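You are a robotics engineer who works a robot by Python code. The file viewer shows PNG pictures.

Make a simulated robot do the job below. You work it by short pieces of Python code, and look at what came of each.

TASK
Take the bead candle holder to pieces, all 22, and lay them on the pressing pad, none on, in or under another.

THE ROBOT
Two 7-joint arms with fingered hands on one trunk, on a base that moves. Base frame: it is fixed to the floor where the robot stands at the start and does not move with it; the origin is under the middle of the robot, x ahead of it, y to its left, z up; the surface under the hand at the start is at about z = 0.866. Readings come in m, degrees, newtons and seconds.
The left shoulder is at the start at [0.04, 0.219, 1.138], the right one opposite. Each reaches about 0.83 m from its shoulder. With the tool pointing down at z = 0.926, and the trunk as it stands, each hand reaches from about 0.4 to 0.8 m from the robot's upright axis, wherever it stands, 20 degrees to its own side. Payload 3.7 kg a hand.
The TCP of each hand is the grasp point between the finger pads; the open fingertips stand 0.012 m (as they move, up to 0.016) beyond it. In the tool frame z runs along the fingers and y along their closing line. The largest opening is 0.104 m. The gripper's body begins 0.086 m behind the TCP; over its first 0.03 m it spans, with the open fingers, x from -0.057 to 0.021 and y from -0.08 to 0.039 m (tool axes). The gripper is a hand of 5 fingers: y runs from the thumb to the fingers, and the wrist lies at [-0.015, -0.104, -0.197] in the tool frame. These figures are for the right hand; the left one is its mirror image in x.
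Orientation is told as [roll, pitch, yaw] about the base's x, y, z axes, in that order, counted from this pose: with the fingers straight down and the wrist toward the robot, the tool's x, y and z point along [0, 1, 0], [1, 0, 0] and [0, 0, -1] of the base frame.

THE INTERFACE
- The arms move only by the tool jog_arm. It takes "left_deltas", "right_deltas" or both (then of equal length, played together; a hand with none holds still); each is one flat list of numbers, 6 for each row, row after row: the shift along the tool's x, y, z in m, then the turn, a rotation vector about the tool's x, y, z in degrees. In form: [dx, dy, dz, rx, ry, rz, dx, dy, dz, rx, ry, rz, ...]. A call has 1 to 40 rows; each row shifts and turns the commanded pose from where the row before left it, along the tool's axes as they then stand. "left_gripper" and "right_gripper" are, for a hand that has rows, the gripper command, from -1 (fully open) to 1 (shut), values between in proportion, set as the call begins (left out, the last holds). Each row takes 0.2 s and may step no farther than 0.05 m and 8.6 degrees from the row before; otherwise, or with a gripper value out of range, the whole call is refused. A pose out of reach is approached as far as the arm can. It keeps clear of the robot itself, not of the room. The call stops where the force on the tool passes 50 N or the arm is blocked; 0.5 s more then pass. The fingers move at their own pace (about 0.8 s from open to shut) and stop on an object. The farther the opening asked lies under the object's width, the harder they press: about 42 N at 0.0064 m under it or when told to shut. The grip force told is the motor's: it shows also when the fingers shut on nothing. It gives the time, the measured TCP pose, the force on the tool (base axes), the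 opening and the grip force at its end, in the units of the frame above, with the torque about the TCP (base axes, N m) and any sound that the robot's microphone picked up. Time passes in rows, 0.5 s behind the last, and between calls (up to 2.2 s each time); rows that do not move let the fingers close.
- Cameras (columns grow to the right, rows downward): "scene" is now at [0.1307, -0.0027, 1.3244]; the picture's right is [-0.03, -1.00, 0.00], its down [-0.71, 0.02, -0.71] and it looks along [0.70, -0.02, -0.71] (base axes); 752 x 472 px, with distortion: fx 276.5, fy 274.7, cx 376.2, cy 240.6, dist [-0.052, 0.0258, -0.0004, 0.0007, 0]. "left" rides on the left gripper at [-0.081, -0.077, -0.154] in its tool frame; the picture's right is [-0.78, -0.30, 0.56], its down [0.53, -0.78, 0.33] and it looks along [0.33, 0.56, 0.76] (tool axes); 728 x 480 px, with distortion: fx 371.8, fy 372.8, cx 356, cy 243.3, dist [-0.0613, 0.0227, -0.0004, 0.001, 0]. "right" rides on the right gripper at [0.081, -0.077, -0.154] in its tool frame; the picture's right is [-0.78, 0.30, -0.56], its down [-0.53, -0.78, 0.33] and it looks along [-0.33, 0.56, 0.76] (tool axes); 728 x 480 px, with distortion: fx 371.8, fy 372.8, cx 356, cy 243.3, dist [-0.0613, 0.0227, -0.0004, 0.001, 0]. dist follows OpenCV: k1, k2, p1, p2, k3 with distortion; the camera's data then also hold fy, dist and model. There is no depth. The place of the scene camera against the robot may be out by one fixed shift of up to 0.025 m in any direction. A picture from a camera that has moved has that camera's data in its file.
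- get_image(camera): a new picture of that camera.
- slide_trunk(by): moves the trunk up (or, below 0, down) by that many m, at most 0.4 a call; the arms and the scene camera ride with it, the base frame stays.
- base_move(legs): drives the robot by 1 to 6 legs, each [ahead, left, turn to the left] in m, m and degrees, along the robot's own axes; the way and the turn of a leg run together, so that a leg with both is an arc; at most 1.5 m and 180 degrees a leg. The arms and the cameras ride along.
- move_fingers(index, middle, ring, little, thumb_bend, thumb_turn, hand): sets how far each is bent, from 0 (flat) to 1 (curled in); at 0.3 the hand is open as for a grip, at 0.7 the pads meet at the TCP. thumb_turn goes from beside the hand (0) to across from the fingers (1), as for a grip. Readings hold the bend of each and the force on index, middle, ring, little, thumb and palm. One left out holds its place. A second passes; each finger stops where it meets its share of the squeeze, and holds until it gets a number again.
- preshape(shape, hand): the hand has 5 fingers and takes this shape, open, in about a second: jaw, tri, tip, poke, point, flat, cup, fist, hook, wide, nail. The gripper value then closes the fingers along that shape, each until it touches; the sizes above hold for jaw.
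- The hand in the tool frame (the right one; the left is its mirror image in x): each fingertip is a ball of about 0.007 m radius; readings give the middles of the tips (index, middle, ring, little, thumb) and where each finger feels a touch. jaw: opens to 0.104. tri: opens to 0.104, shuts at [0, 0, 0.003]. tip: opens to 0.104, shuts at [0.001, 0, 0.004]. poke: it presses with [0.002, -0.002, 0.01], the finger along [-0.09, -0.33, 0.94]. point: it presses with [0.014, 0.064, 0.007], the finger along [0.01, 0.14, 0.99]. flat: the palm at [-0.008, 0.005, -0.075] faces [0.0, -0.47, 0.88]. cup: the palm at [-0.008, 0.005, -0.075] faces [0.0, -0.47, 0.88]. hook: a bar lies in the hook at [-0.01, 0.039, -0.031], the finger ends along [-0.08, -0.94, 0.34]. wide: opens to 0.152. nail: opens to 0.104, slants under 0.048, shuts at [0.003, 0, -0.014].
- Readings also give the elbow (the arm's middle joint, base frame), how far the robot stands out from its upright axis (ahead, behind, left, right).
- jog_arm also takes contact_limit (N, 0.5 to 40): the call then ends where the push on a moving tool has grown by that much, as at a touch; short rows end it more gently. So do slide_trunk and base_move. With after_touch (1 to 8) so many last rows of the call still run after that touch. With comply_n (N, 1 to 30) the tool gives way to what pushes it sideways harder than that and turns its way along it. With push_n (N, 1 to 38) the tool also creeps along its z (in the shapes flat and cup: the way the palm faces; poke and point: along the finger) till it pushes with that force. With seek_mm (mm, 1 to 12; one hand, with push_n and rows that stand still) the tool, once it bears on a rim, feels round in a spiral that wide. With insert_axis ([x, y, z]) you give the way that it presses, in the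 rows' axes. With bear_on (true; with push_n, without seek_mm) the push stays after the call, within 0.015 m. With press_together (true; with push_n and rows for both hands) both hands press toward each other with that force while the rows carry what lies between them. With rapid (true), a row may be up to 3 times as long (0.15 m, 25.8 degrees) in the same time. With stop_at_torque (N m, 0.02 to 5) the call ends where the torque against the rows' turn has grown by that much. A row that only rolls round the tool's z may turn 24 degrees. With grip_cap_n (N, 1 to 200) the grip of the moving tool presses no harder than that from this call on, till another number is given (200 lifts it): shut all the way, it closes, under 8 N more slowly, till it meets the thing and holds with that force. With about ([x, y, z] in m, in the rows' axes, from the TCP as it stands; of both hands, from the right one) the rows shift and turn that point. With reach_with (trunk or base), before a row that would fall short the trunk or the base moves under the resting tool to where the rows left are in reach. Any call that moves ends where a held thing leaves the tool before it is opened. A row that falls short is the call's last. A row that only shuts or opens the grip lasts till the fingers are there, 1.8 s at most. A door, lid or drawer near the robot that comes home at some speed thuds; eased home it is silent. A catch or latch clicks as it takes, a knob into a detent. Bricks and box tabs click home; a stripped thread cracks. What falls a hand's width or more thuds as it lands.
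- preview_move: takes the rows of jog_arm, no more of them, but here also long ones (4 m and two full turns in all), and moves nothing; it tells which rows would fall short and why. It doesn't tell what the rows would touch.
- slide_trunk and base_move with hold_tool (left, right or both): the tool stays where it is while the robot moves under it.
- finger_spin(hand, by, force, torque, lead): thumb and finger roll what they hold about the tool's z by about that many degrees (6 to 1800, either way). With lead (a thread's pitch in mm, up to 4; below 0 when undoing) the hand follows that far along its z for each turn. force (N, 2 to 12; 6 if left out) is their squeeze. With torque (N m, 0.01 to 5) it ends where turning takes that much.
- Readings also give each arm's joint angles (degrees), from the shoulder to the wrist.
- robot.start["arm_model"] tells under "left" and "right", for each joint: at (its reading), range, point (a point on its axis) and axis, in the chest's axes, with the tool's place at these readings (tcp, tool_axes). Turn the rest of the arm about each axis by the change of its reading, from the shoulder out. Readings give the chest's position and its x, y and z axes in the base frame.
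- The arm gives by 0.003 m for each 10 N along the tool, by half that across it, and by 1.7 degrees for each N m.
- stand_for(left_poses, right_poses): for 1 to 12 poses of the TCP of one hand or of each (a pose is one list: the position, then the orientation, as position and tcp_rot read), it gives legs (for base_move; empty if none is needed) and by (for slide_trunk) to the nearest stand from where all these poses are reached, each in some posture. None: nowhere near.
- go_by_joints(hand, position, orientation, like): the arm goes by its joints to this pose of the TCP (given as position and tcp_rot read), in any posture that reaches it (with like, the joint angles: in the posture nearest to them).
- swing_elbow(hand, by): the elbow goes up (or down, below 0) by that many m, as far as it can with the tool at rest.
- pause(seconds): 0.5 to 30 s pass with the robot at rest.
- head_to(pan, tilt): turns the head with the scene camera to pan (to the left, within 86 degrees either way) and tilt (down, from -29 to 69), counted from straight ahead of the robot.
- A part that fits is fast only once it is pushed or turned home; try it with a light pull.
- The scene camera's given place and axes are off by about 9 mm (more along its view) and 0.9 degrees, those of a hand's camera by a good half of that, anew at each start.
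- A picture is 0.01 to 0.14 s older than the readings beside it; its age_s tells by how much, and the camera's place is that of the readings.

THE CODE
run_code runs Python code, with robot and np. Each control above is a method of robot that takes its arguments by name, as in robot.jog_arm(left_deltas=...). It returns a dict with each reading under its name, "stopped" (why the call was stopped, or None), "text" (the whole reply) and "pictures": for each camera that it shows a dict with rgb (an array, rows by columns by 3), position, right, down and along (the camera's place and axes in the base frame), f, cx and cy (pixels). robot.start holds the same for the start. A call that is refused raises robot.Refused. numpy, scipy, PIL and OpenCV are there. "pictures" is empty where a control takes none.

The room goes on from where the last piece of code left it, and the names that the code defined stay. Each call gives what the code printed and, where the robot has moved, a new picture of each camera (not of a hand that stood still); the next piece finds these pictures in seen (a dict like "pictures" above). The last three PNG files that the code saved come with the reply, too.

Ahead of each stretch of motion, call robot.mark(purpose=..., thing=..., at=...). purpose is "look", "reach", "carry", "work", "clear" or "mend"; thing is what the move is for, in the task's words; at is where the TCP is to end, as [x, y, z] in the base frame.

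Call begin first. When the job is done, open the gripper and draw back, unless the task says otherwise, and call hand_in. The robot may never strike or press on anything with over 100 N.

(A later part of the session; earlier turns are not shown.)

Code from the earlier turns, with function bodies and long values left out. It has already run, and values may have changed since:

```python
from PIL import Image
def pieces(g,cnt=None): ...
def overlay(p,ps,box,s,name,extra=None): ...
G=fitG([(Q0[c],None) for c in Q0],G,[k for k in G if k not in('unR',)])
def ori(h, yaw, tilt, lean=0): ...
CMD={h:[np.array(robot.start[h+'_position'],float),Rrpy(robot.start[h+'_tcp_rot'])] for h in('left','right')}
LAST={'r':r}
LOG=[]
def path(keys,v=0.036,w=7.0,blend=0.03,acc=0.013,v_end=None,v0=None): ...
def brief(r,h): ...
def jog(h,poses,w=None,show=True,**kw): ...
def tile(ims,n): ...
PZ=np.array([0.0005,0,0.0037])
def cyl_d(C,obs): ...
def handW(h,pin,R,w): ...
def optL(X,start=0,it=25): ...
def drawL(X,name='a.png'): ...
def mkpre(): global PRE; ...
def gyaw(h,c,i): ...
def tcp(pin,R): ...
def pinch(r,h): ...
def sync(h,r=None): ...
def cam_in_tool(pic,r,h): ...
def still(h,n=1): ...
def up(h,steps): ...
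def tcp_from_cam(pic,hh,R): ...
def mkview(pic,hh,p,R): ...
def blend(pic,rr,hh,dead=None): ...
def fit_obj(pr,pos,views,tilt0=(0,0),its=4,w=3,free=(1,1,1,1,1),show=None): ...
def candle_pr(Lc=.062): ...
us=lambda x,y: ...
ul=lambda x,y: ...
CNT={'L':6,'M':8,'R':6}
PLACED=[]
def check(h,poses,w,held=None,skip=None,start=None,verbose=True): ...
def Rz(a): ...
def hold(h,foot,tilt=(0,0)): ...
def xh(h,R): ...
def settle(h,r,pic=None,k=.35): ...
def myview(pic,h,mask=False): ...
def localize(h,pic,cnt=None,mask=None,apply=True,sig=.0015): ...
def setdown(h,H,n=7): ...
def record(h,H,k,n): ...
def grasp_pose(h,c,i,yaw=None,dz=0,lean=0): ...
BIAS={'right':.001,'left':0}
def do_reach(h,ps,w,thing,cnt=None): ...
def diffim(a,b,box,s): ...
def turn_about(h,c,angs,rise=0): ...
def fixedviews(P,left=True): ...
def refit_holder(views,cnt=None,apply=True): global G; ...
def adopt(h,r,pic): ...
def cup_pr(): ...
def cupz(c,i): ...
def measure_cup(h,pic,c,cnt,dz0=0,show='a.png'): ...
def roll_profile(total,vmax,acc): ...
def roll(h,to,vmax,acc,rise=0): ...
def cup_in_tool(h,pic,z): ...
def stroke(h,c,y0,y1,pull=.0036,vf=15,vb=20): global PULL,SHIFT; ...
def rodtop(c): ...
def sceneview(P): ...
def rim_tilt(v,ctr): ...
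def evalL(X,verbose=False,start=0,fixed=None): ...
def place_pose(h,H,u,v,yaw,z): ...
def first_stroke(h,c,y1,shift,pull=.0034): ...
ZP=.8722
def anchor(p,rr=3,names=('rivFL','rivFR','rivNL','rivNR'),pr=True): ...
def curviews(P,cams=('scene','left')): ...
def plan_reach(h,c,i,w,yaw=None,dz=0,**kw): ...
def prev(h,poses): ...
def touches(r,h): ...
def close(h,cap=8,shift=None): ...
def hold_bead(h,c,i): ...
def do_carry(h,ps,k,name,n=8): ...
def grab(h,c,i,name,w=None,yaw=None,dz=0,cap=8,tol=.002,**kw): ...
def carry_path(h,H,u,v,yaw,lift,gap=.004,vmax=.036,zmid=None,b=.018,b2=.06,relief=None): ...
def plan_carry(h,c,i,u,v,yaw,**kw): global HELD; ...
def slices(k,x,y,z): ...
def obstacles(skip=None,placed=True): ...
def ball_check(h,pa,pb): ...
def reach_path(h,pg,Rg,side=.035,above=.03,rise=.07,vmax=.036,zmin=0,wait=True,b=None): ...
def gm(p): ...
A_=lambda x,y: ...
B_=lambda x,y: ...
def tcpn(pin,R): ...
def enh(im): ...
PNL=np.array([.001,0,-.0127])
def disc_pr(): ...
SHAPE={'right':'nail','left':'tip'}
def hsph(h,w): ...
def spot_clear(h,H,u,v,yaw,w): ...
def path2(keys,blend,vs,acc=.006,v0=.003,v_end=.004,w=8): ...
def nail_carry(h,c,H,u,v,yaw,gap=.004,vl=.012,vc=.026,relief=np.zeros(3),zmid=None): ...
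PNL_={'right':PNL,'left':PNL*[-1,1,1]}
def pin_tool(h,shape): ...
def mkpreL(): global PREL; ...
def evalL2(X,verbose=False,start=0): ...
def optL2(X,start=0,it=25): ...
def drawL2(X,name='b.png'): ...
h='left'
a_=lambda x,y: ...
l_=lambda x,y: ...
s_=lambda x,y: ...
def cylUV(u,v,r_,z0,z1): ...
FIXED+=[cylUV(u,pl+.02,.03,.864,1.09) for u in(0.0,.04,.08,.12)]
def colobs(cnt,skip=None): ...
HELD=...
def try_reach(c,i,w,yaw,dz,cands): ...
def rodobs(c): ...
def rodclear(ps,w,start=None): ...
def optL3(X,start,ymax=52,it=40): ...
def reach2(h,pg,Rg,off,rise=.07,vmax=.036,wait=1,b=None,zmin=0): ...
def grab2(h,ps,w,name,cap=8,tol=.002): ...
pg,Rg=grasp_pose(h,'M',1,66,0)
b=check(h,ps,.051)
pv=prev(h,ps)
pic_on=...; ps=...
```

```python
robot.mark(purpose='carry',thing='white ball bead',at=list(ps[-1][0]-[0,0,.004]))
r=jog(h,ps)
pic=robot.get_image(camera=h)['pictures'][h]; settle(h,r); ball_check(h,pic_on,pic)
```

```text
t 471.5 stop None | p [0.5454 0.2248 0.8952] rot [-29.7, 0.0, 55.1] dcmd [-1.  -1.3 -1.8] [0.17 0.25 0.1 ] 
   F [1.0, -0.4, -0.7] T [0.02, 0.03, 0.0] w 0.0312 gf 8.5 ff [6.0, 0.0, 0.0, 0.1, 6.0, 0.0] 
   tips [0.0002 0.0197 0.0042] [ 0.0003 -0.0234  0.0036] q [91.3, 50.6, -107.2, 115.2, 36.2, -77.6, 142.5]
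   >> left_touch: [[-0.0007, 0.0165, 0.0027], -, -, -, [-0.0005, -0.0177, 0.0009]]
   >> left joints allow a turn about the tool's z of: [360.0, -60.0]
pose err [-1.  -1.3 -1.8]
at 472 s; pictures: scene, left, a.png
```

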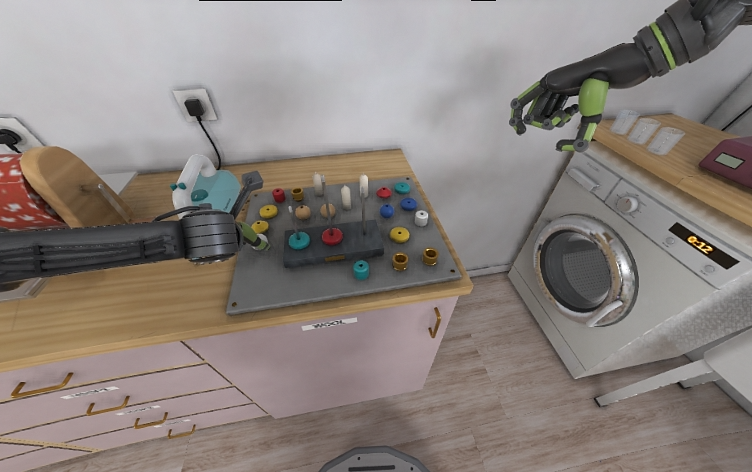

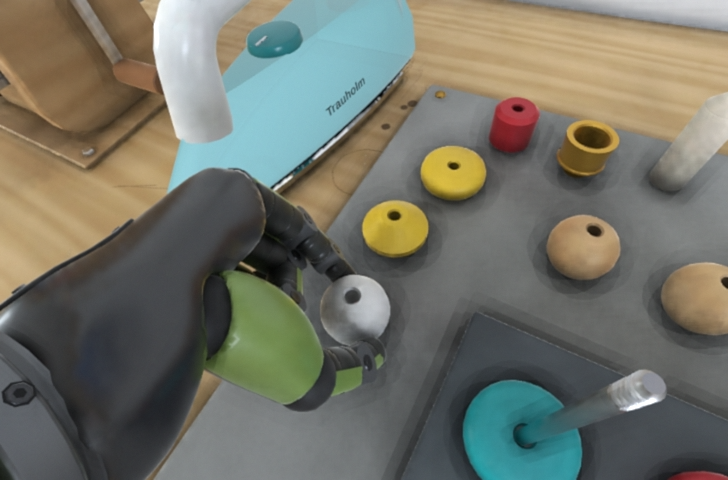

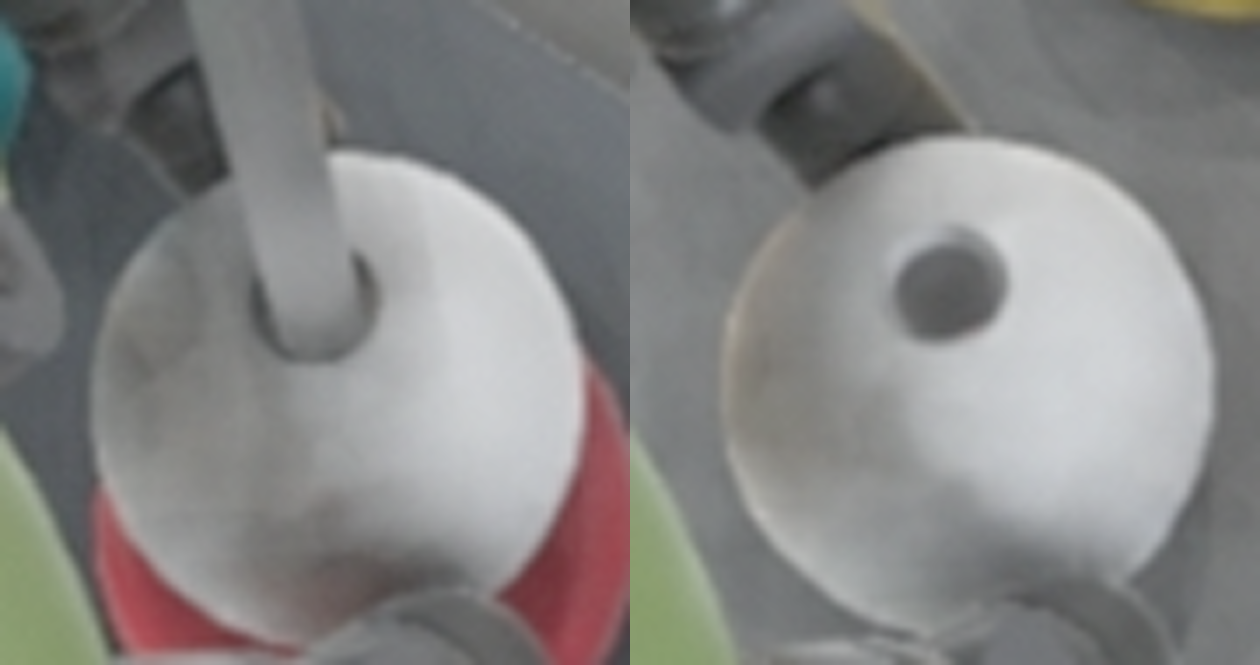

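```python
r=setdown(h,HELD,8)
if r['stopped']:
    record(h,HELD,'ball','white ball bead')
    robot.mark(purpose='clear',thing='white ball bead',at=list(CMD[h][0]))
    r=jog(h,still(h,1),w=.051)
    pic2=robot.get_image(camera=h)['pictures'][h]; ball_check(h,pic,pic2)
print(PNL_,PNL,PZ,BIAS,SHAPE)
```

```text
setdown: stopped in row 7  foot [0.5462 0.222  0.8679] F [0.3, -0.7, -0.8] w 0.0308 []
t 475.0 stop None | p [0.5461 0.225  0.8898] rot [-29.7, 0.0, 55.1] dcmd [1.3 1.4 1.1] [0. 0. 0.] 
   F [-0.7, -0.7, -0.3] T [0.02, -0.04, 0.02] w 0.0508 gf 0.1 ff [0.0, 0.1, 0.1, 0.0, 0.1, 0.1] 
   tips [0.0002 0.0323 0.004 ] [ 0.0002 -0.0346  0.0029] q [90.3, 50.2, -107.2, 114.6, 35.3, -77.2, 142.9]
   >> left joints allow a turn about the tool's z of: [360.0, -60.0]
{'right': array([ 0.001 ,  0.    , -0.0127]), 'left': array([-0.001 ,  0.    , -0.0127])} [ 0.001   0.     -0.0127] [0.0005 0.     0.0037] {'right': 0.0, 'left': 0} {'right': 'nail', 'left': 'tip'}
at 475 s; pictures: scene, left, a.png
```

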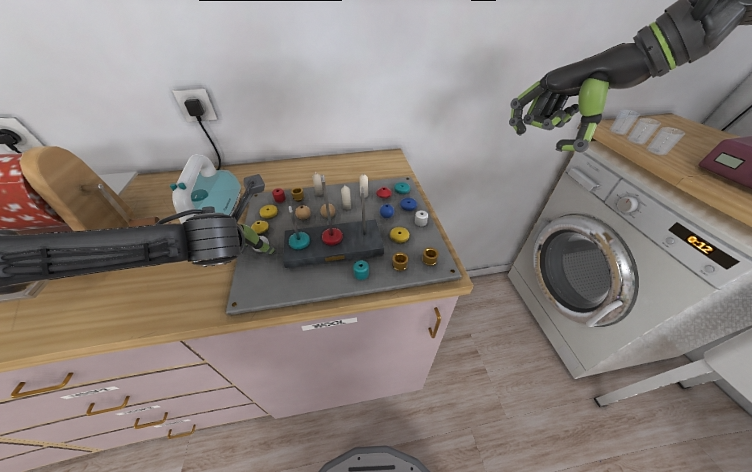

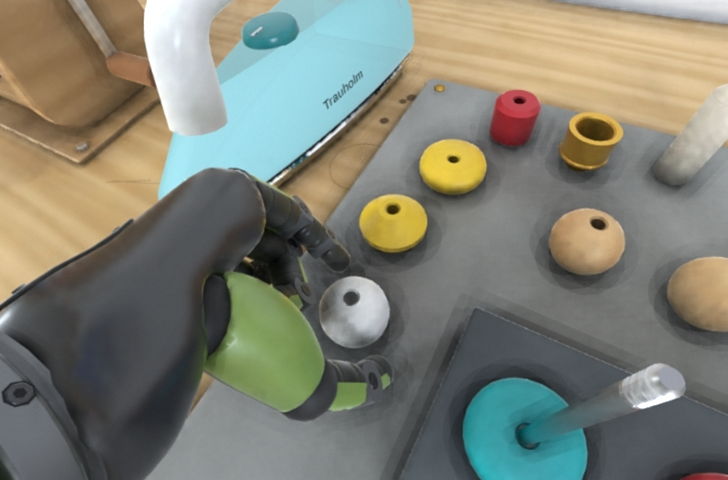

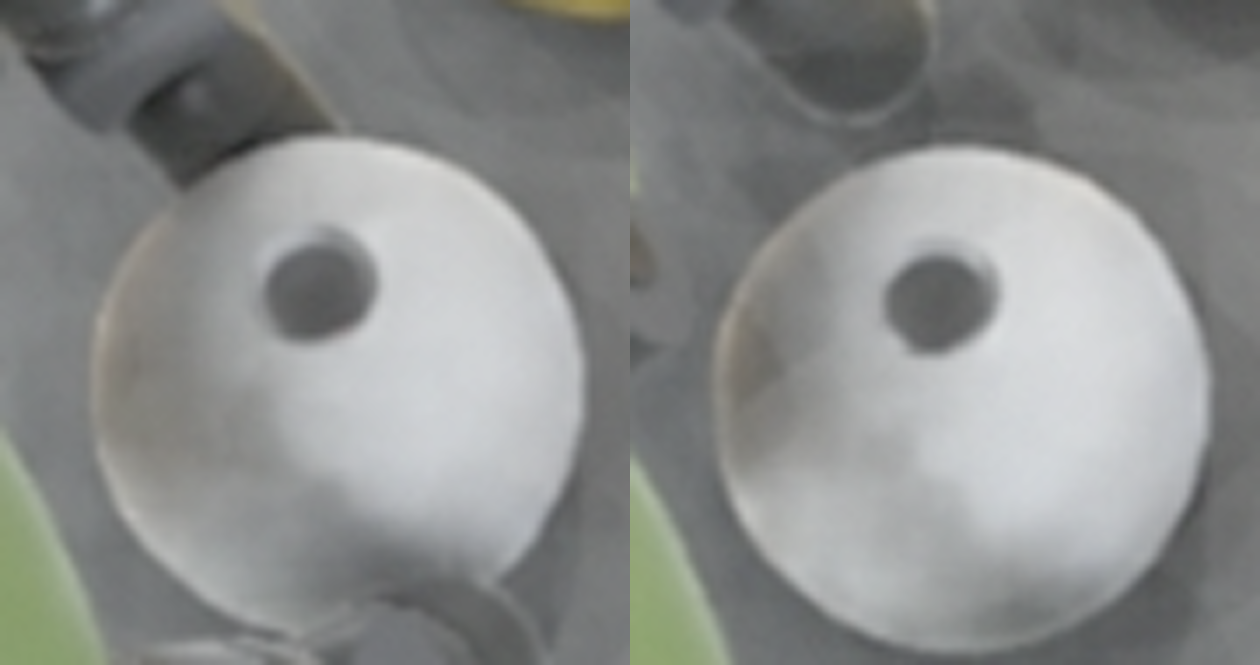

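```python
settle(h,r,pic2,k=.6)
def nail_pose(c,yaw,hgt,tilt=20,off=.0035):
    R=ori(h,yaw,tilt); pin=np.array([G[c+'x'],G[c+'y'],G['zb']+hgt])-xh(h,R)*off
    return pin-R@PNL_[h],R
SHAPE['left']='nail'
pl=np.array([s for p in PLACED for s in slices(p['k'],p['xy'][0],p['xy'][1],ZP)])
for yaw in (0,10,20,30,40,50,60,70):
    pg,Rg=nail_pose('L',yaw,.0095)
    out=[]
    for w in (.05,.104):
        C=handW(h,pg+Rg@PZ,Rg,w)
        out+=[round(cyl_d(C,rodobs(c)).min()*1000) for c in 'LM']+[round(cyl_d(C,np.array(slices('disc',G['Mx'],G['My'],G['zb']))).min()*1000),round(cyl_d(C,pl).min()*1000),round(cyl_d(C,np.array(FIXED)).min()*1000),'|']
    print('L0',yaw,out)
for yaw in (50,55,60,65,70,76):
  for tilt in (15,20,25):
    pg,Rg=nail_pose('M',yaw,.0095,tilt); C=handW(h,pg+Rg@PZ,Rg,.05)
    print('M0',yaw,tilt,[round(cyl_d(C,rodobs(c)).min()*1000) for c in 'LMR'],round(cyl_d(C,pl).min()*1000))
SHAPE['left']='tip'
```

```text
pose err [1.2 1.2 1.8]
L0 0 [6, 64, 46, 12, 125, '|', 6, 67, 56, 12, 125, '|']
L0 10 [6, 57, 48, 13, 125, '|', 6, 57, 57, 13, 125, '|']
L0 20 [6, 46, 43, 14, 126, '|', 6, 46, 53, 14, 126, '|']
L0 30 [6, 35, 38, 16, 130, '|', 6, 35, 44, 16, 130, '|']
L0 40 [6, 23, 32, 22, 136, '|', 6, 23, 35, 22, 133, '|']
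L0 50 [6, 12, 25, 26, 143, '|', 6, 12, 25, 21, 127, '|']
L0 60 [6, 0, 16, 23, 149, '|', 6, 0, 16, 11, 123, '|']
L0 70 [6, -10, 7, 20, 148, '|', 6, -10, 6, 3, 122, '|']
M0 50 15 [4, 2, 24] 27
M0 50 20 [4, 6, 31] 27
M0 50 25 [4, 7, 40] 27
M0 55 15 [8, 2, 21] 29
M0 55 20 [8, 6, 27] 28
M0 55 25 [8, 7, 36] 28
M0 60 15 [12, 2, 18] 30
M0 60 20 [11, 6, 24] 30
M0 60 25 [11, 7, 32] 30
M0 65 15 [15, 2, 17] 33
M0 65 20 [14, 6, 22] 33
M0 65 25 [11, 7, 28] 32
M0 70 15 [13, 2, 16] 36
M0 70 20 [11, 6, 20] 35
M0 70 25 [8, 7, 25] 35
M0 76 15 [10, 2, 16] 40
M0 76 20 [7, 6, 18] 40
M0 76 25 [5, 7, 21] 39
at 475 s; pictures: none, as the robot has not moved
```

```python
pg,Rg=nail_pose('L',38,.0095+.010)
pm=pg-xh(h,Rg)*.03+[0,0,.05]
p0,R_=CMD[h]
ps1=path([CMD[h],(p0+[0,0,.07],R_),(pm,Rg)],blend=[.035],v=.036,acc=.011,v0=.005,w=8)
SHAPE['left']='tip'; check(h,ps1,.051); print(rodclear(ps1,.051)); 
for p,R in ps1: print(np.round(p,4))
SHAPE['left']='nail'
ps2=path([(pm,Rg),(pg-xh(h,Rg)*.004+[0,0,.018],Rg),(pg,Rg)],blend=[.012],v=.016,acc=.005,v0=.003,v_end=.003)
for w in (.104,.05):
    check(h,ps2,w,start=(pm,Rg)); print(rodclear(ps2,w,start=(pm,Rg)))
SHAPE['left']='tip'
prev(h,ps1+ps2)
```

```text
clearance hand 0.003@0 forearm 0.152@0 base 0.015@0 held 1.000@0 rows 8
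{'L': array([47, 47, 47, 41, 31, 27, 28, 31]), 'M': array([81, 82, 86, 94, 86, 79, 76, 76]), 'R': array([154, 156, 162, 169, 156, 144, 137, 135])}
[0.5455 0.2243 0.8946]
[0.5455 0.2243 0.9098]
[0.5453 0.2237 0.9347]
[0.5414 0.2136 0.9542]
[0.5329 0.1914 0.9561]
[0.5257 0.1727 0.954 ]
[0.5215 0.1618 0.9528]
[0.5203 0.1586 0.9524]
clearance hand 0.006@6 forearm 0.118@6 base 0.012@6 held 1.000@0 rows 7
{'L': array([34, 29, 22, 13,  9,  7,  6]), 'M': array([73, 66, 56, 43, 34, 30, 29]), 'R': array([133, 125, 113,  99,  89,  84,  82])}
clearance hand 0.001@6 forearm 0.118@6 base 0.011@6 held 1.000@0 rows 7
{'L': array([31, 28, 22, 13,  9,  7,  6]), 'M': array([73, 66, 56, 43, 34, 30, 29]), 'R': array([133, 125, 113,  99,  89,  84,  82])}
15 rows: every row is in reach
left
at 475 s; pictures: scene
```

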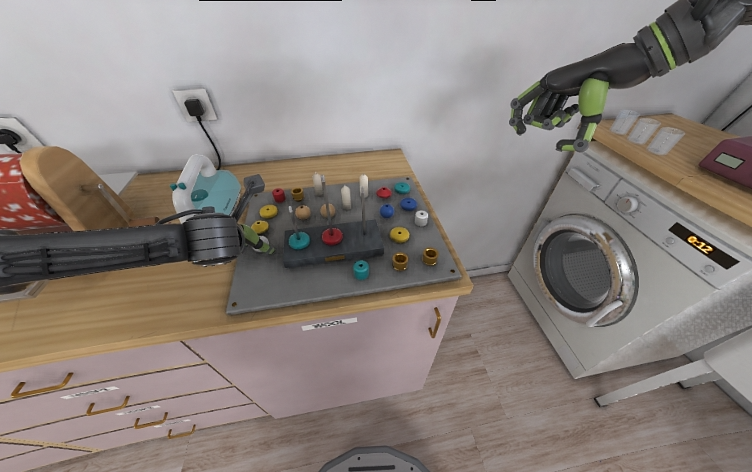

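```python
robot.mark(purpose='reach',thing='teal disc bead (bottom of the left rod)',at=list(pg-[0,0,.010]))
r=jog(h,ps1)
r=robot.preshape(shape='nail',hand='left'); SHAPE['left']='nail'; LAST['r']=r; brief(r,h); print(r['left_fingertips'])
pic=robot.get_image(camera=h)['pictures'][h]; settle(h,r,pic); d=localize(h,pic)
overlay(myview(pic,h),pieces(G,CNT),(240,150,600,450),3,'a.png')
```

```text
t 477.6 stop None | p [0.5219 0.1595 0.9517] rot [-20.3, 0.0, 38.1] dcmd [ 1.6  0.9 -0.7] [-0.24 -0.18  0.1 ] 
   F [-0.7, 0.2, -0.3] T [-0.02, -0.02, 0.04] w 0.0508 gf 0.0 ff [0.1, 0.0, 0.0, 0.0, 0.0, 0.0] 
   tips [0.0002 0.0323 0.004 ] [ 0.0002 -0.0346  0.0029] q [99.2, 45.0, -102.6, 117.7, 50.7, -80.5, 123.7]
   >> left joints allow a turn about the tool's z of: [70.0, -70.0]
t 478.5 stop None | p [0.5219 0.1596 0.9517] rot [-20.3, 0.0, 38.1] dcmd [ 1.6  1.  -0.7] [-0.24 -0.18  0.1 ] 
   F [-0.4, -0.2, -0.5] T [0.0, 0.0, 0.01] w 0.0969 gf 0.0 ff [0.0, 0.0, 0.1, 0.1, 0.1, 0.0] 
   tips [-0.0001  0.0576  0.0021] [-0.0002 -0.0591  0.0019] q [99.2, 45.0, -102.6, 117.7, 50.7, -80.5, 123.7]
[[-0.0001, 0.0576, 0.0021], [0.0086, -0.0042, -0.0471], [0.0254, -0.0068, -0.0554], [0.0355, -0.0079, -0.0615], [-0.0002, -0.0591, 0.0019]]
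pose err [ 0.2  1.5 -0.8]
localize [ 1.4  0.9 -0.3] n 134 med 0.24
at 479 s; pictures: scene, left, a.png
```

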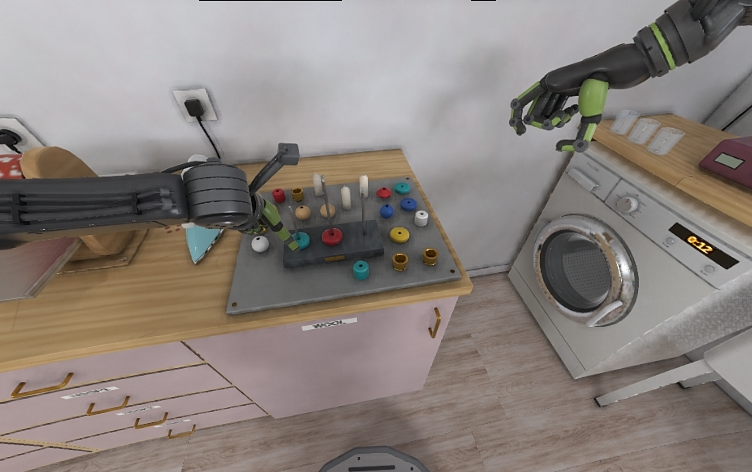

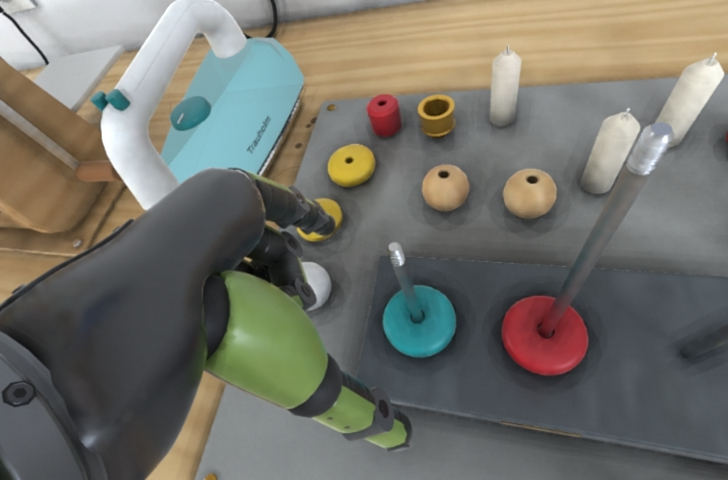

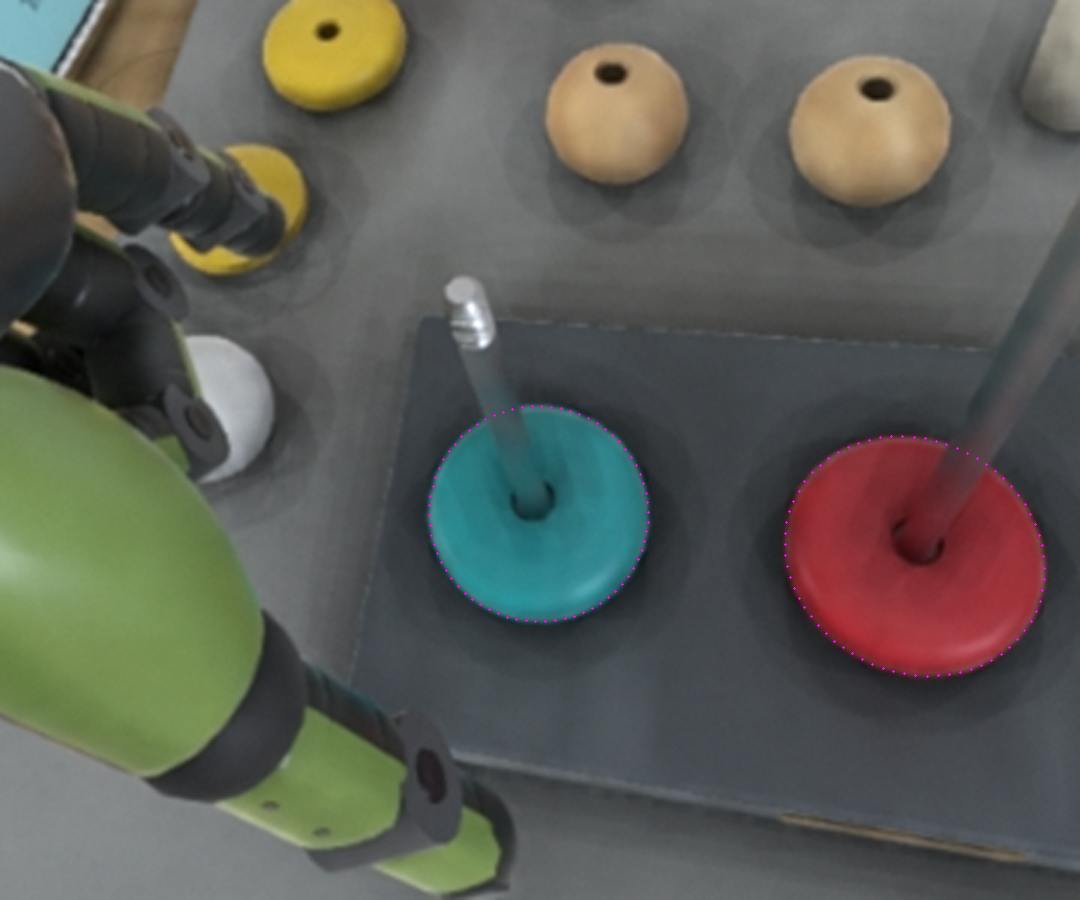

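```python
print('right nail now',r['right_width'],r['right_fingertips'][0],r['right_fingertips'][4])
pg,Rg=nail_pose('L',38,.0095+.011)
ps2=path([CMD[h],(pg-xh(h,Rg)*.004+[0,0,.02],Rg),(pg,Rg)],blend=[.012],v=.014,acc=.004,v0=.003,v_end=.003)
print(len(ps2),[round(p[2],4) for p,R in ps2])
r=jog(h,ps2,w=.05)
pic=robot.get_image(camera=h)['pictures'][h]; settle(h,r,pic); d=localize(h,pic)
print('off',np.round((CMD[h][0]-pg)*1000,1))
ft=np.array(r['left_fingertips']); Tt=CMD[h][0]+ft@CMD[h][1].T; ax=np.array([G['Lx'],G['Ly'],G['zb']])
yh=CMD[h][1][:,1]; xx=xh(h,CMD[h][1])
for j in (0,4): e=Tt[j]-ax; print(j,'along',round(e@yh*1000,1),'across',round(e@xx*1000,1),'up',round(e[2]*1000,1))
overlay(gm(myview(pic,h)),pieces(G,CNT),(240,200,480,440),4,'a.png')
```

```text
right nail now 0.0494 [0.0004, 0.0326, -0.0131] [-0.0002, -0.0338, -0.0142]
8 [np.float64(0.9499), np.float64(0.9456), np.float64(0.9388), np.float64(0.9301), np.float64(0.9203), np.float64(0.9117), np.float64(0.9059), np.float64(0.9034)]
t 483.0 stop None | p [0.5387 0.1352 0.9038] rot [-20.3, 0.0, 38.1] dcmd [-0.1  0.2  0.4] [-0.24 -0.18  0.1 ] 
   F [0.2, 0.1, 0.0] T [-0.02, -0.01, 0.0] w 0.0437 gf 0.0 ff [0.1, 0.0, 0.0, 0.1, 0.0, 0.0] 
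   tips [-0.0013  0.027  -0.0121] [-0.0004 -0.0283 -0.0118] q [93.9, 38.7, -105.3, 111.8, 45.2, -77.8, 127.7]
   >> left joints allow a turn about the tool's z of: [360.0, -80.0]
pose err [-0.6 -0.3  0.7]
localize [0.1 0.4 0.6] n 90 med 0.24
off [-0.1  0.3  0.9]
0 along 27.1 across -3.3 up 20.9
4 along -28.2 across -4.1 up 20.3
at 483 s; pictures: scene, left, a.png
```

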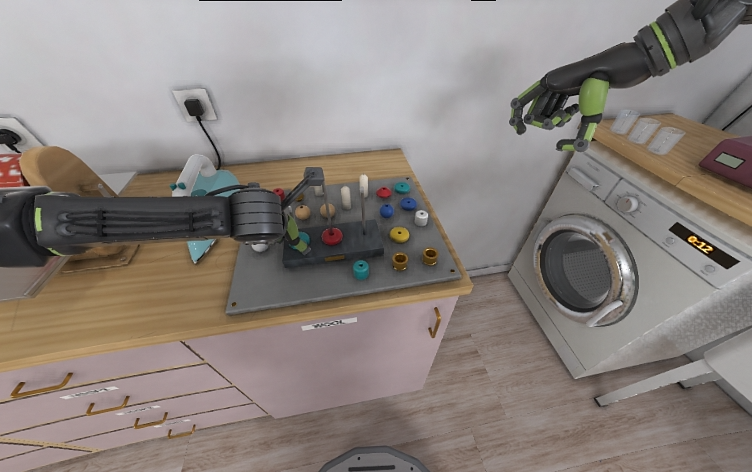

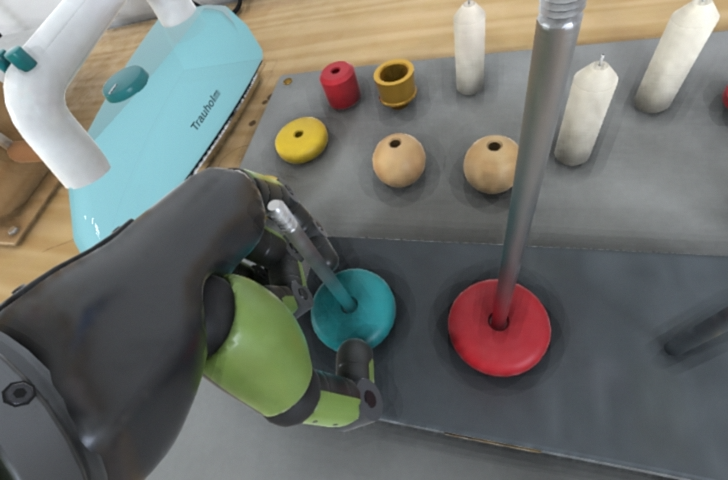

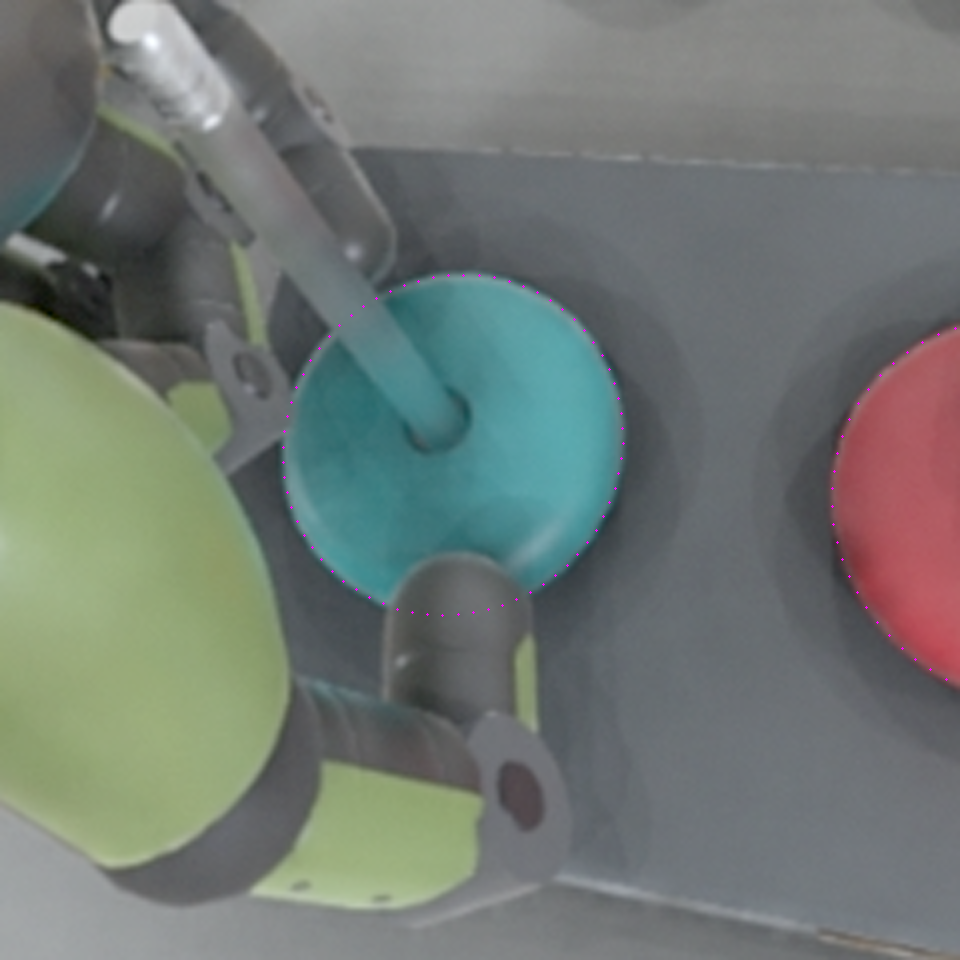

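```python
g=robot.get_image(camera=h); print({k:v for k,v in g.items() if k!='pictures'})
pic=g['pictures'][h]
overlay(gm(myview(pic,h)),pieces(G,CNT),(240,200,480,440),4,'a.png')
# how did the right hand behave?
for q in LOG:
    if q.get('right_shape','').startswith('nail') and q['clock']<380: print(q['clock'],q['right_width'],q['right_fingertips'][0],q['right_fingertips'][4],q['right_gripper_force'],q['right_position'],q['right_force'],q['stopped'] and q['stopped'][:30])
```

```text
{'stopped': None, 'text': 'taken', 'taken': ''}
291.6 0.0562 [0.0004, 0.0328, -0.0053] [0.0019, -0.0329, -0.008] 2.9 [0.558, -0.0069, 0.9242] [1.2, 0.2, 0.2] None
292.9 0.0499 [0.0017, 0.0316, -0.0124] [0.0005, -0.0328, -0.0129] 0.0 [0.5585, -0.002, 0.9016] [0.1, 1.0, 0.1] None
295.0 0.0501 [0.0017, 0.0316, -0.0124] [0.0005, -0.0328, -0.0129] 0.0 [0.5582, -0.0018, 0.8937] [0.6, -0.4, 1.4] stopped in row 7 (right hand):
297.0 0.05 [0.0017, 0.0316, -0.0124] [0.0005, -0.0328, -0.0129] 0.1 [0.5588, -0.0039, 0.8934] [-0.5, 0.9, 0.6] stopped in row 8 (right hand):
297.4 0.0499 [0.0017, 0.0316, -0.0124] [0.0005, -0.0328, -0.0129] 0.0 [0.5587, -0.0038, 0.8932] [1.3, 0.7, 2.2] None
299.8 0.0371 [0.0018, 0.0248, -0.0137] [0.0021, -0.0269, -0.0148] 5.5 [0.5594, -0.0044, 0.8912] [-1.1, -0.8, -1.2] None
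301.1 0.0367 [0.0018, 0.0248, -0.0137] [0.0021, -0.0269, -0.0148] 4.6 [0.558, -0.0051, 0.8994] [-0.8, 0.0, -0.8] None
302.8 0.0362 [0.0018, 0.0248, -0.0137] [0.0002, -0.0273, -0.0145] 5.1 [0.5586, -0.004, 0.9289] [-0.4, 0.2, -0.3] None
307.7 0.0362 [0.0018, 0.0248, -0.0137] [0.0002, -0.0273, -0.0145] 5.1 [0.5722, -0.0851, 0.8754] [-0.8, -0.3, -0.8] None
309.2 0.0366 [0.0018, 0.0248, -0.0137] [0.0002, -0.0273, -0.0145] 4.8 [0.5707, -0.0841, 0.8718] [0.5, -0.1, 0.2] stopped in row 5 (right hand):
313.9 0.0494 [0.0004, 0.0326, -0.0131] [-0.0002, -0.0338, -0.0142] 0.3 [0.5001, -0.2704, 1.1292] [0.0, 0.3, 0.0] None
318.4 0.0494 [0.0004, 0.0326, -0.0131] [-0.0002, -0.0338, -0.0142] 0.1 [0.5001, -0.2708, 1.1291] [0.3, -0.3, 0.1] None
320.5 0.0494 [0.0004, 0.0326, -0.0131] [-0.0002, -0.0338, -0.0142] 0.0 [0.5001, -0.2708, 1.1291] [0.4, -0.2, 1.3] None
324.0 0.0494 [0.0004, 0.0326, -0.0131] [-0.0002, -0.0338, -0.0142] 0.0 [0.5007, -0.2708, 1.1299] [0.3, -0.2, 0.6] None
325.7 0.0494 [0.0004, 0.0326, -0.0131] [-0.0002, -0.0338, -0.0142] 0.1 [0.5006, -0.2707, 1.1298] [-0.1, 0.1, 0.1] stopped in row 6 (left hand): 
331.6 0.0494 [0.0004, 0.0326, -0.0131] [-0.0002, -0.0338, -0.0142] 0.0 [0.5005, -0.2706, 1.1298] [0.4, -0.2, 0.6] None
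332.7 0.0494 [0.0004, 0.0326, -0.0131] [-0.0002, -0.0338, -0.0142] 0.0 [0.5007, -0.2704, 1.1299] [-0.1, -0.4, -0.3] None
336.5 0.0494 [0.0004, 0.0326, -0.0131] [-0.0002, -0.0338, -0.0142] 0.1 [0.5005, -0.2711, 1.128] [0.1, 0.2, 0.7] None
339.4 0.0494 [0.0004, 0.0326, -0.0131] [-0.0002, -0.0338, -0.0142] 0.0 [0.5002, -0.2714, 1.1278] [-0.4, 0.2, 0.3] None
340.9 0.0494 [0.0004, 0.0326, -0.0131] [-0.0002, -0.0338, -0.0142] 0.1 [0.5004, -0.2713, 1.1279] [0.1, -1.3, 0.5] None
344.4 0.0494 [0.0004, 0.0326, -0.0131] [-0.0002, -0.0338, -0.0142] 0.0 [0.5004, -0.2714, 1.1279] [0.6, 0.1, 0.6] None
347.3 0.0494 [0.0004, 0.0326, -0.0131] [-0.0002, -0.0338, -0.0142] 0.1 [0.5, -0.2716, 1.1281] [0.0, -0.9, -0.6] None
348.8 0.0494 [0.0004, 0.0326, -0.0131] [-0.0002, -0.0338, -0.0142] 0.0 [0.5004, -0.2711, 1.1279] [1.3, 0.7, 0.6] None
352.4 0.0494 [0.0004, 0.0326, -0.0131] [-0.0002, -0.0338, -0.0142] 0.1 [0.5003, -0.2712, 1.1279] [-0.2, 0.6, 0.3] None
355.4 0.0494 [0.0004, 0.0326, -0.0131] [-0.0002, -0.0338, -0.0142] 0.1 [0.5002, -0.2712, 1.1281] [-0.8, -1.3, -0.5] None
356.9 0.0494 [0.0004, 0.0326, -0.0131] [-0.0002, -0.0338, -0.0142] 0.1 [0.5003, -0.2714, 1.1279] [0.3, 0.1, 0.5] None
360.4 0.0494 [0.0004, 0.0326, -0.0131] [-0.0002, -0.0338, -0.0142] 0.0 [0.5006, -0.2711, 1.1279] [0.4, 0.3, 0.0] None
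363.3 0.0494 [0.0004, 0.0326, -0.0131] [-0.0002, -0.0338, -0.0142] 0.1 [0.5003, -0.2715, 1.1276] [0.5, -0.2, 0.3] None
364.8 0.0494 [0.0004, 0.0326, -0.0131] [-0.0002, -0.0338, -0.0142] 0.0 [0.5002, -0.2716, 1.1279] [0.4, 0.1, 0.2] None
368.6 0.0494 [0.0004, 0.0326, -0.0131] [-0.0002, -0.0338, -0.0142] 0.2 [0.5004, -0.2711, 1.1279] [-0.8, 0.2, -0.6] None
371.5 0.0494 [0.0004, 0.0326, -0.0131] [-0.0002, -0.0338, -0.0142] 0.0 [0.5002, -0.2714, 1.128] [0.4, 0.3, -0.2] None
373.0 0.0494 [0.0004, 0.0326, -0.0131] [-0.0002, -0.0338, -0.0142] 0.1 [0.5002, -0.2716, 1.1279] [1.0, -0.2, 0.4] None
376.6 0.0494 [0.0004, 0.0326, -0.0131] [-0.0002, -0.0338, -0.0142] 0.0 [0.5004, -0.2712, 1.1279] [-0.4, 0.6, -0.3] None
379.6 0.0494 [0.0004, 0.0326, -0.0131] [-0.0002, -0.0338, -0.0142] 0.0 [0.5002, -0.2713, 1.128] [-0.8, 0.2, -1.1] None
at 483 s; pictures: a.png
```

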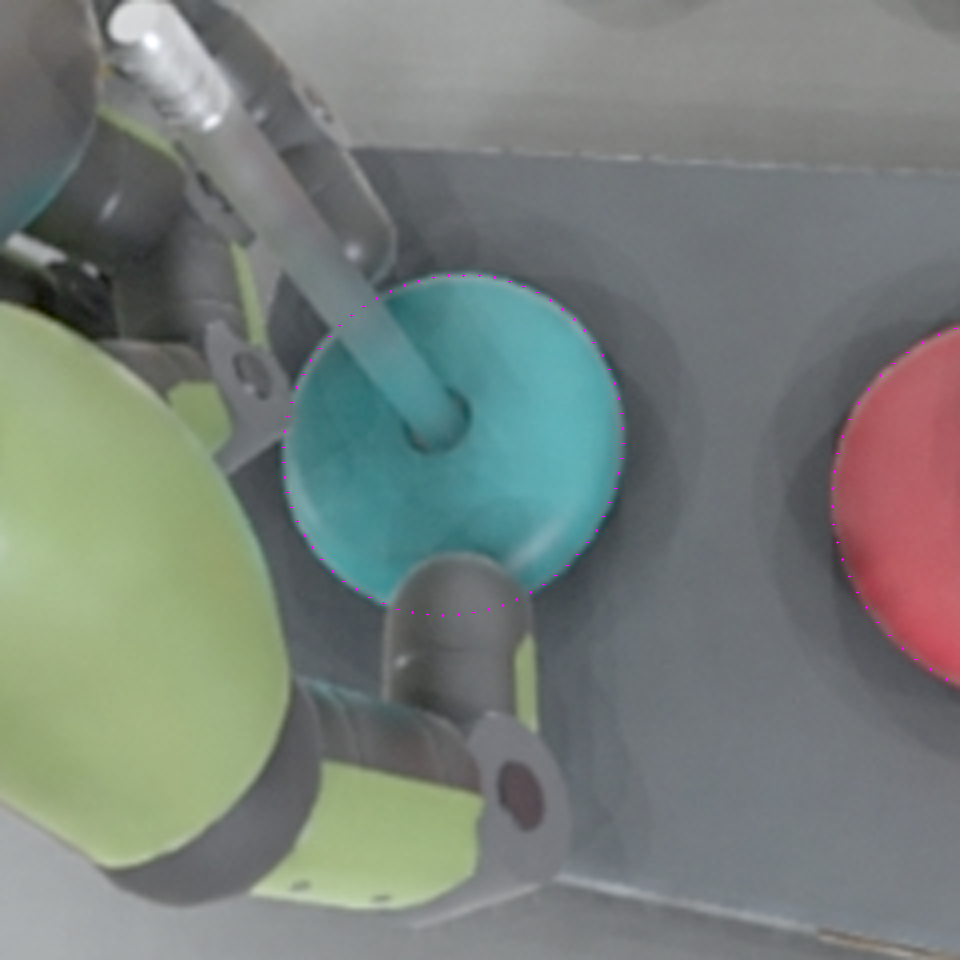

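```python
r=jog(h,still(h,2),w=.0508,grip_cap_n=5)
def tips_rel(c,r):
    ft=np.array(r['left_fingertips']); Tt=CMD[h][0]+ft@CMD[h][1].T; ax=np.array([G[c+'x'],G[c+'y'],G['zb']])
    yh=CMD[h][1][:,1]; xx=xh(h,CMD[h][1])
    for j in (0,4): e=Tt[j]-ax; print(j,'along',round(e@yh*1000,1),'across',round(e@xx*1000,1),'up',round(e[2]*1000,1))
    return Tt
tips_rel('L',r)
pic=robot.get_image(camera=h)['pictures'][h]
overlay(gm(myview(pic,h)),pieces(G,CNT),(240,200,480,440),4,'a.png')
```

```text
t 483.7 stop None | p [0.5386 0.1352 0.904 ] rot [-20.3, 0.0, 38.1] dcmd [-0.1 -0.1 -0.3] [-0.24 -0.18  0.1 ] 
   F [0.5, -0.1, -0.3] T [0.03, -0.02, 0.01] w 0.0507 gf 0.1 ff [0.1, 0.0, 0.1, 0.1, 0.0, 0.0] 
   tips [-0.0002  0.032  -0.0118] [-0.0012 -0.0325 -0.0127] q [93.9, 38.7, -105.3, 111.8, 45.3, -77.8, 127.7]
   >> left joints allow a turn about the tool's z of: [360.0, -80.0]
0 along 32.1 across -4.3 up 20.2
4 along -32.4 across -3.6 up 21.4
at 484 s; pictures: scene, a.png
```

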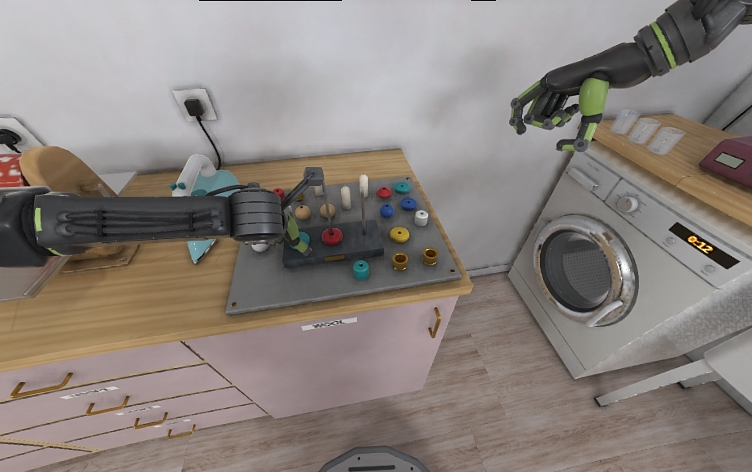

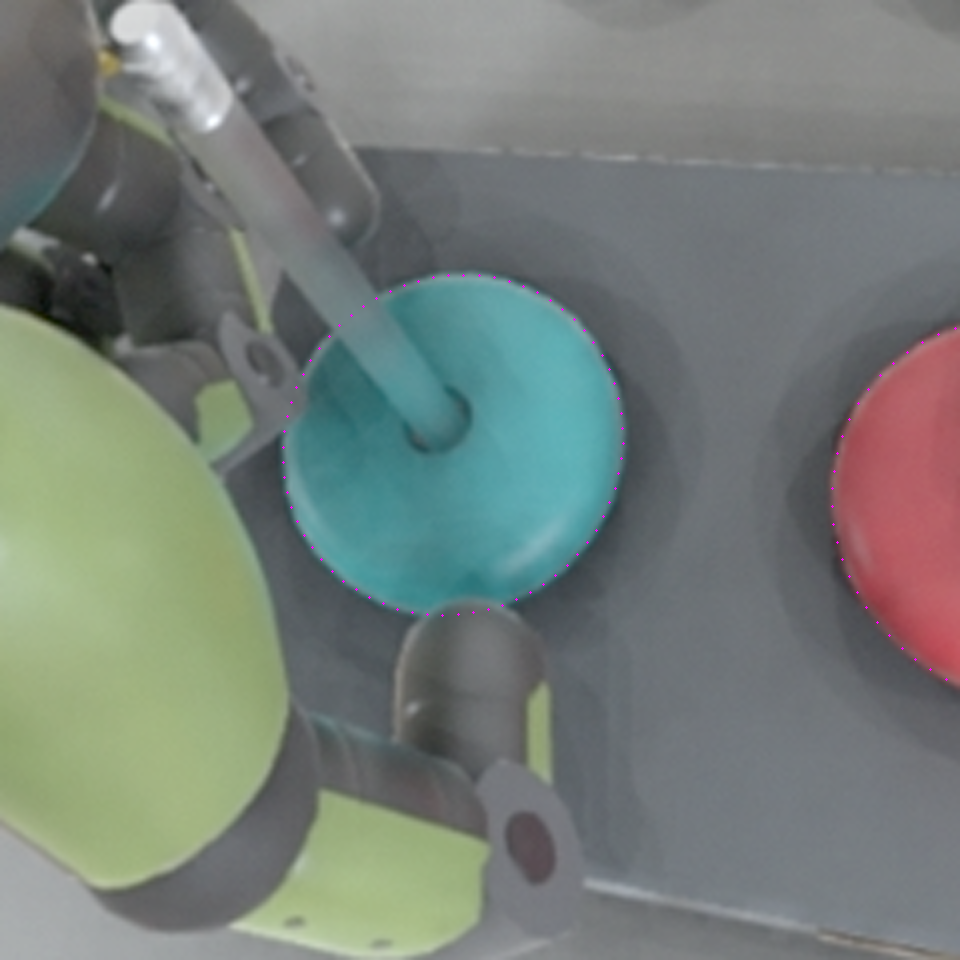

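```python
r=jog(h,up(h,[-.003,-.003,-.002]+[-.0012]*6),contact_limit=2)
tips_rel('L',r)
pic=robot.get_image(camera=h)['pictures'][h]
overlay(gm(myview(pic,h)),pieces(G,CNT),(240,200,480,440),4,'a.png')
```

```text
t 485.7 stop stopped in row 7 (left hand): the force on the tool changed by as much as was asked; the commanded pose now lies on the row's line, as far along as the tool got | p [0.5386 0.1338 0.8933] rot [-20.3, 0.0, 38.1] dcmd [0. 0. 0.] [0. 0. 0.] 
   F [-0.5, -0.3, 0.3] T [-0.01, 0.04, -0.02] w 0.0502 gf 0.1 ff [0.1, 0.0, 0.0, 0.0, 0.6, 0.0] 
   tips [-0.0002  0.032  -0.0118] [-0.0012 -0.0325 -0.0127] q [92.4, 38.6, -105.6, 111.5, 43.7, -77.3, 128.3]
   >> left_touch: [-, -, -, -, [0.0036, -0.0286, -0.0047]]
   >> left joints allow a turn about the tool's z of: [360.0, -80.0]
   >> stopped in row 7 (left hand): the force on the tool changed by as much as was asked; the commanded pose now lies on the row's line, as far along as the tool got
0 along 31.1 across -3.2 up 9.3
4 along -33.4 across -2.6 up 10.4
at 486 s; pictures: scene, left, a.png
```

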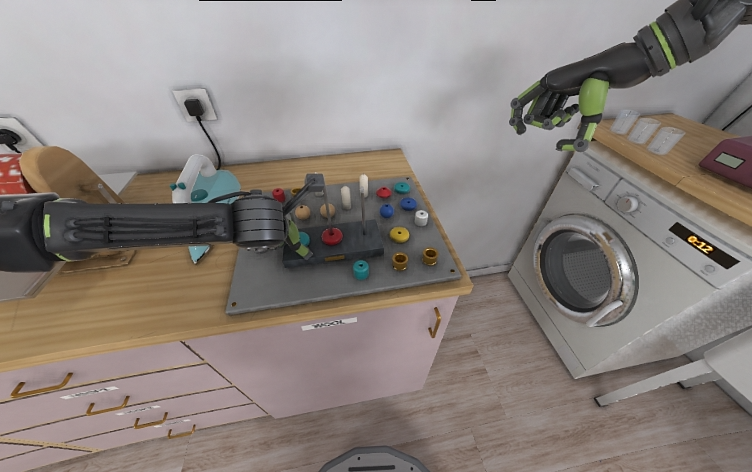

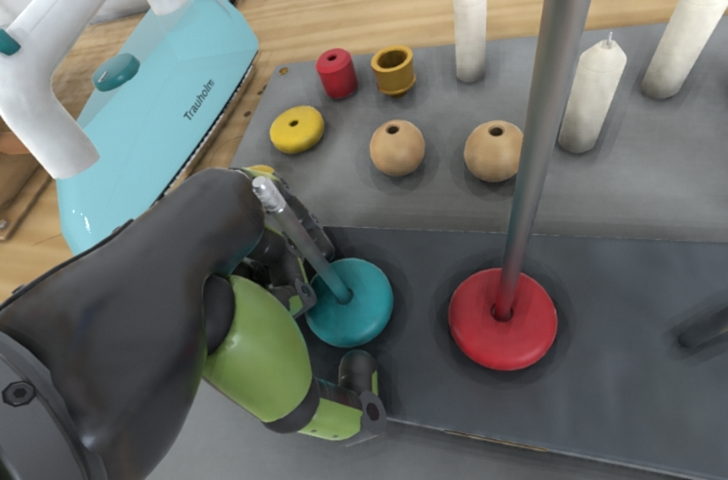

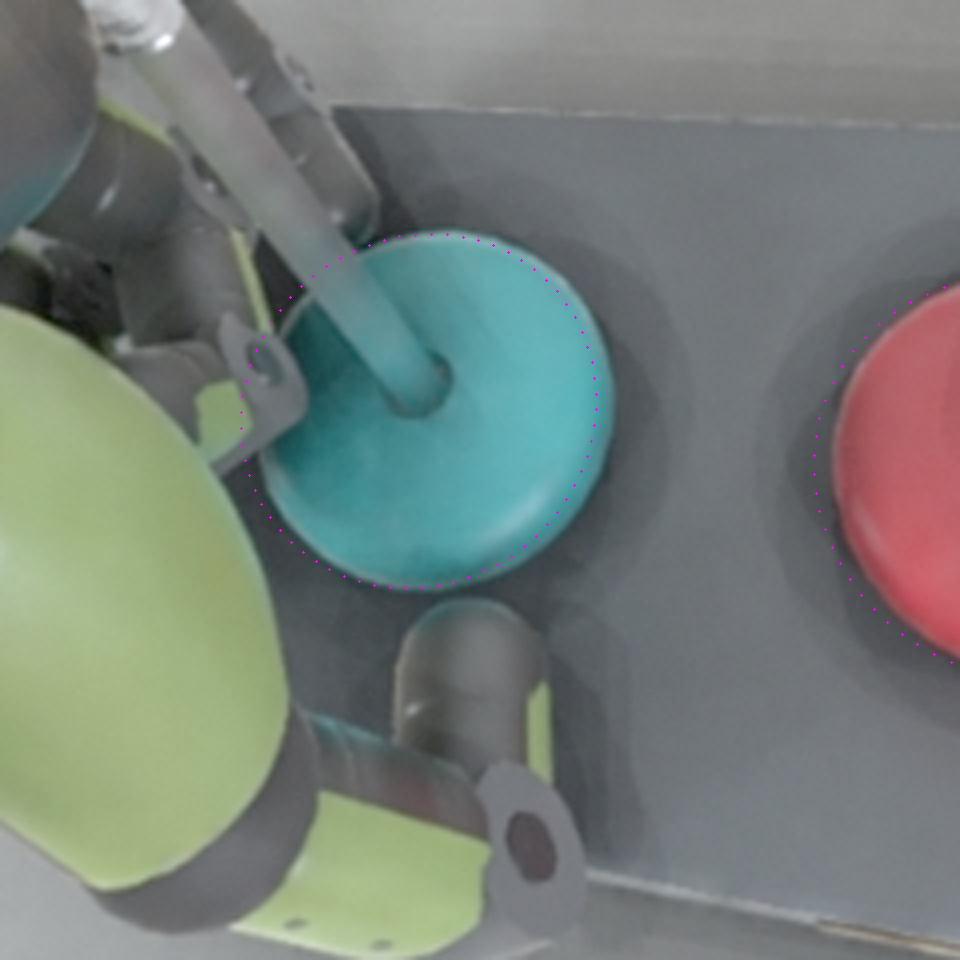

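```python
localize(h,pic,sig=.003); tips_rel('L',r)
p,R=CMD[h]
r=jog(h,[(p-[0,0,.0012],R)]*2)
r=jog(h,still(h,8),w=0,grip_cap_n=5)
tips_rel('L',r)
pic_on=robot.get_image(camera=h)['pictures'][h]
overlay(gm(myview(pic_on,h)),pieces(G,CNT),(240,200,480,440),4,'a.png')
```

```text
localize [-0.6  2.  -0.3] n 88 med 0.24
0 along 31.9 across -5.1 up 8.9
4 along -32.6 across -4.4 up 10.1
t 486.5 stop None | p [0.5386 0.1335 0.8934] rot [-20.4, 0.1, 38.1] dcmd [ 0.6 -2.3  1.6] [-0.14  0.02  0.  ] 
   F [-0.2, 0.8, 2.9] T [-0.02, 0.05, 0.0] w 0.0503 gf 0.1 ff [0.1, 0.1, 0.1, 0.1, 2.6, 0.0] 
   tips [-0.0002  0.032  -0.0118] [ 0.0006 -0.0333 -0.0131] q [92.4, 38.6, -105.6, 111.4, 43.7, -77.3, 128.3]
   >> left_touch: [-, -, -, -, [0.003, -0.028, -0.0047]]
   >> left joints allow a turn about the tool's z of: [360.0, -80.0]
t 488.9 stop None | p [0.5379 0.1343 0.8921] rot [-20.3, 0.0, 38.1] dcmd [-0.1 -1.5  0.3] [0. 0. 0.] 
   F [0.0, 0.2, -0.2] T [0.0, -0.01, 0.04] w 0.0372 gf 5.1 ff [4.1, 0.1, 0.0, 0.0, 4.4, 0.0] 
   tips [-0.0004  0.0258 -0.0138] [-0.0016 -0.0266 -0.0151] q [92.2, 38.6, -105.7, 111.5, 43.4, -77.3, 128.4]
   >> left_touch: [[-0.003, 0.0211, -0.0137], -, -, -, [-0.0019, -0.0201, -0.0139]]
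   >> left joints allow a turn about the tool's z of: [360.0, -80.0]
0 along 25.7 across -5.6 up 9.7
4 along -26.7 across -4.9 up 11.3
at 489 s; pictures: scene, left, a.png
```

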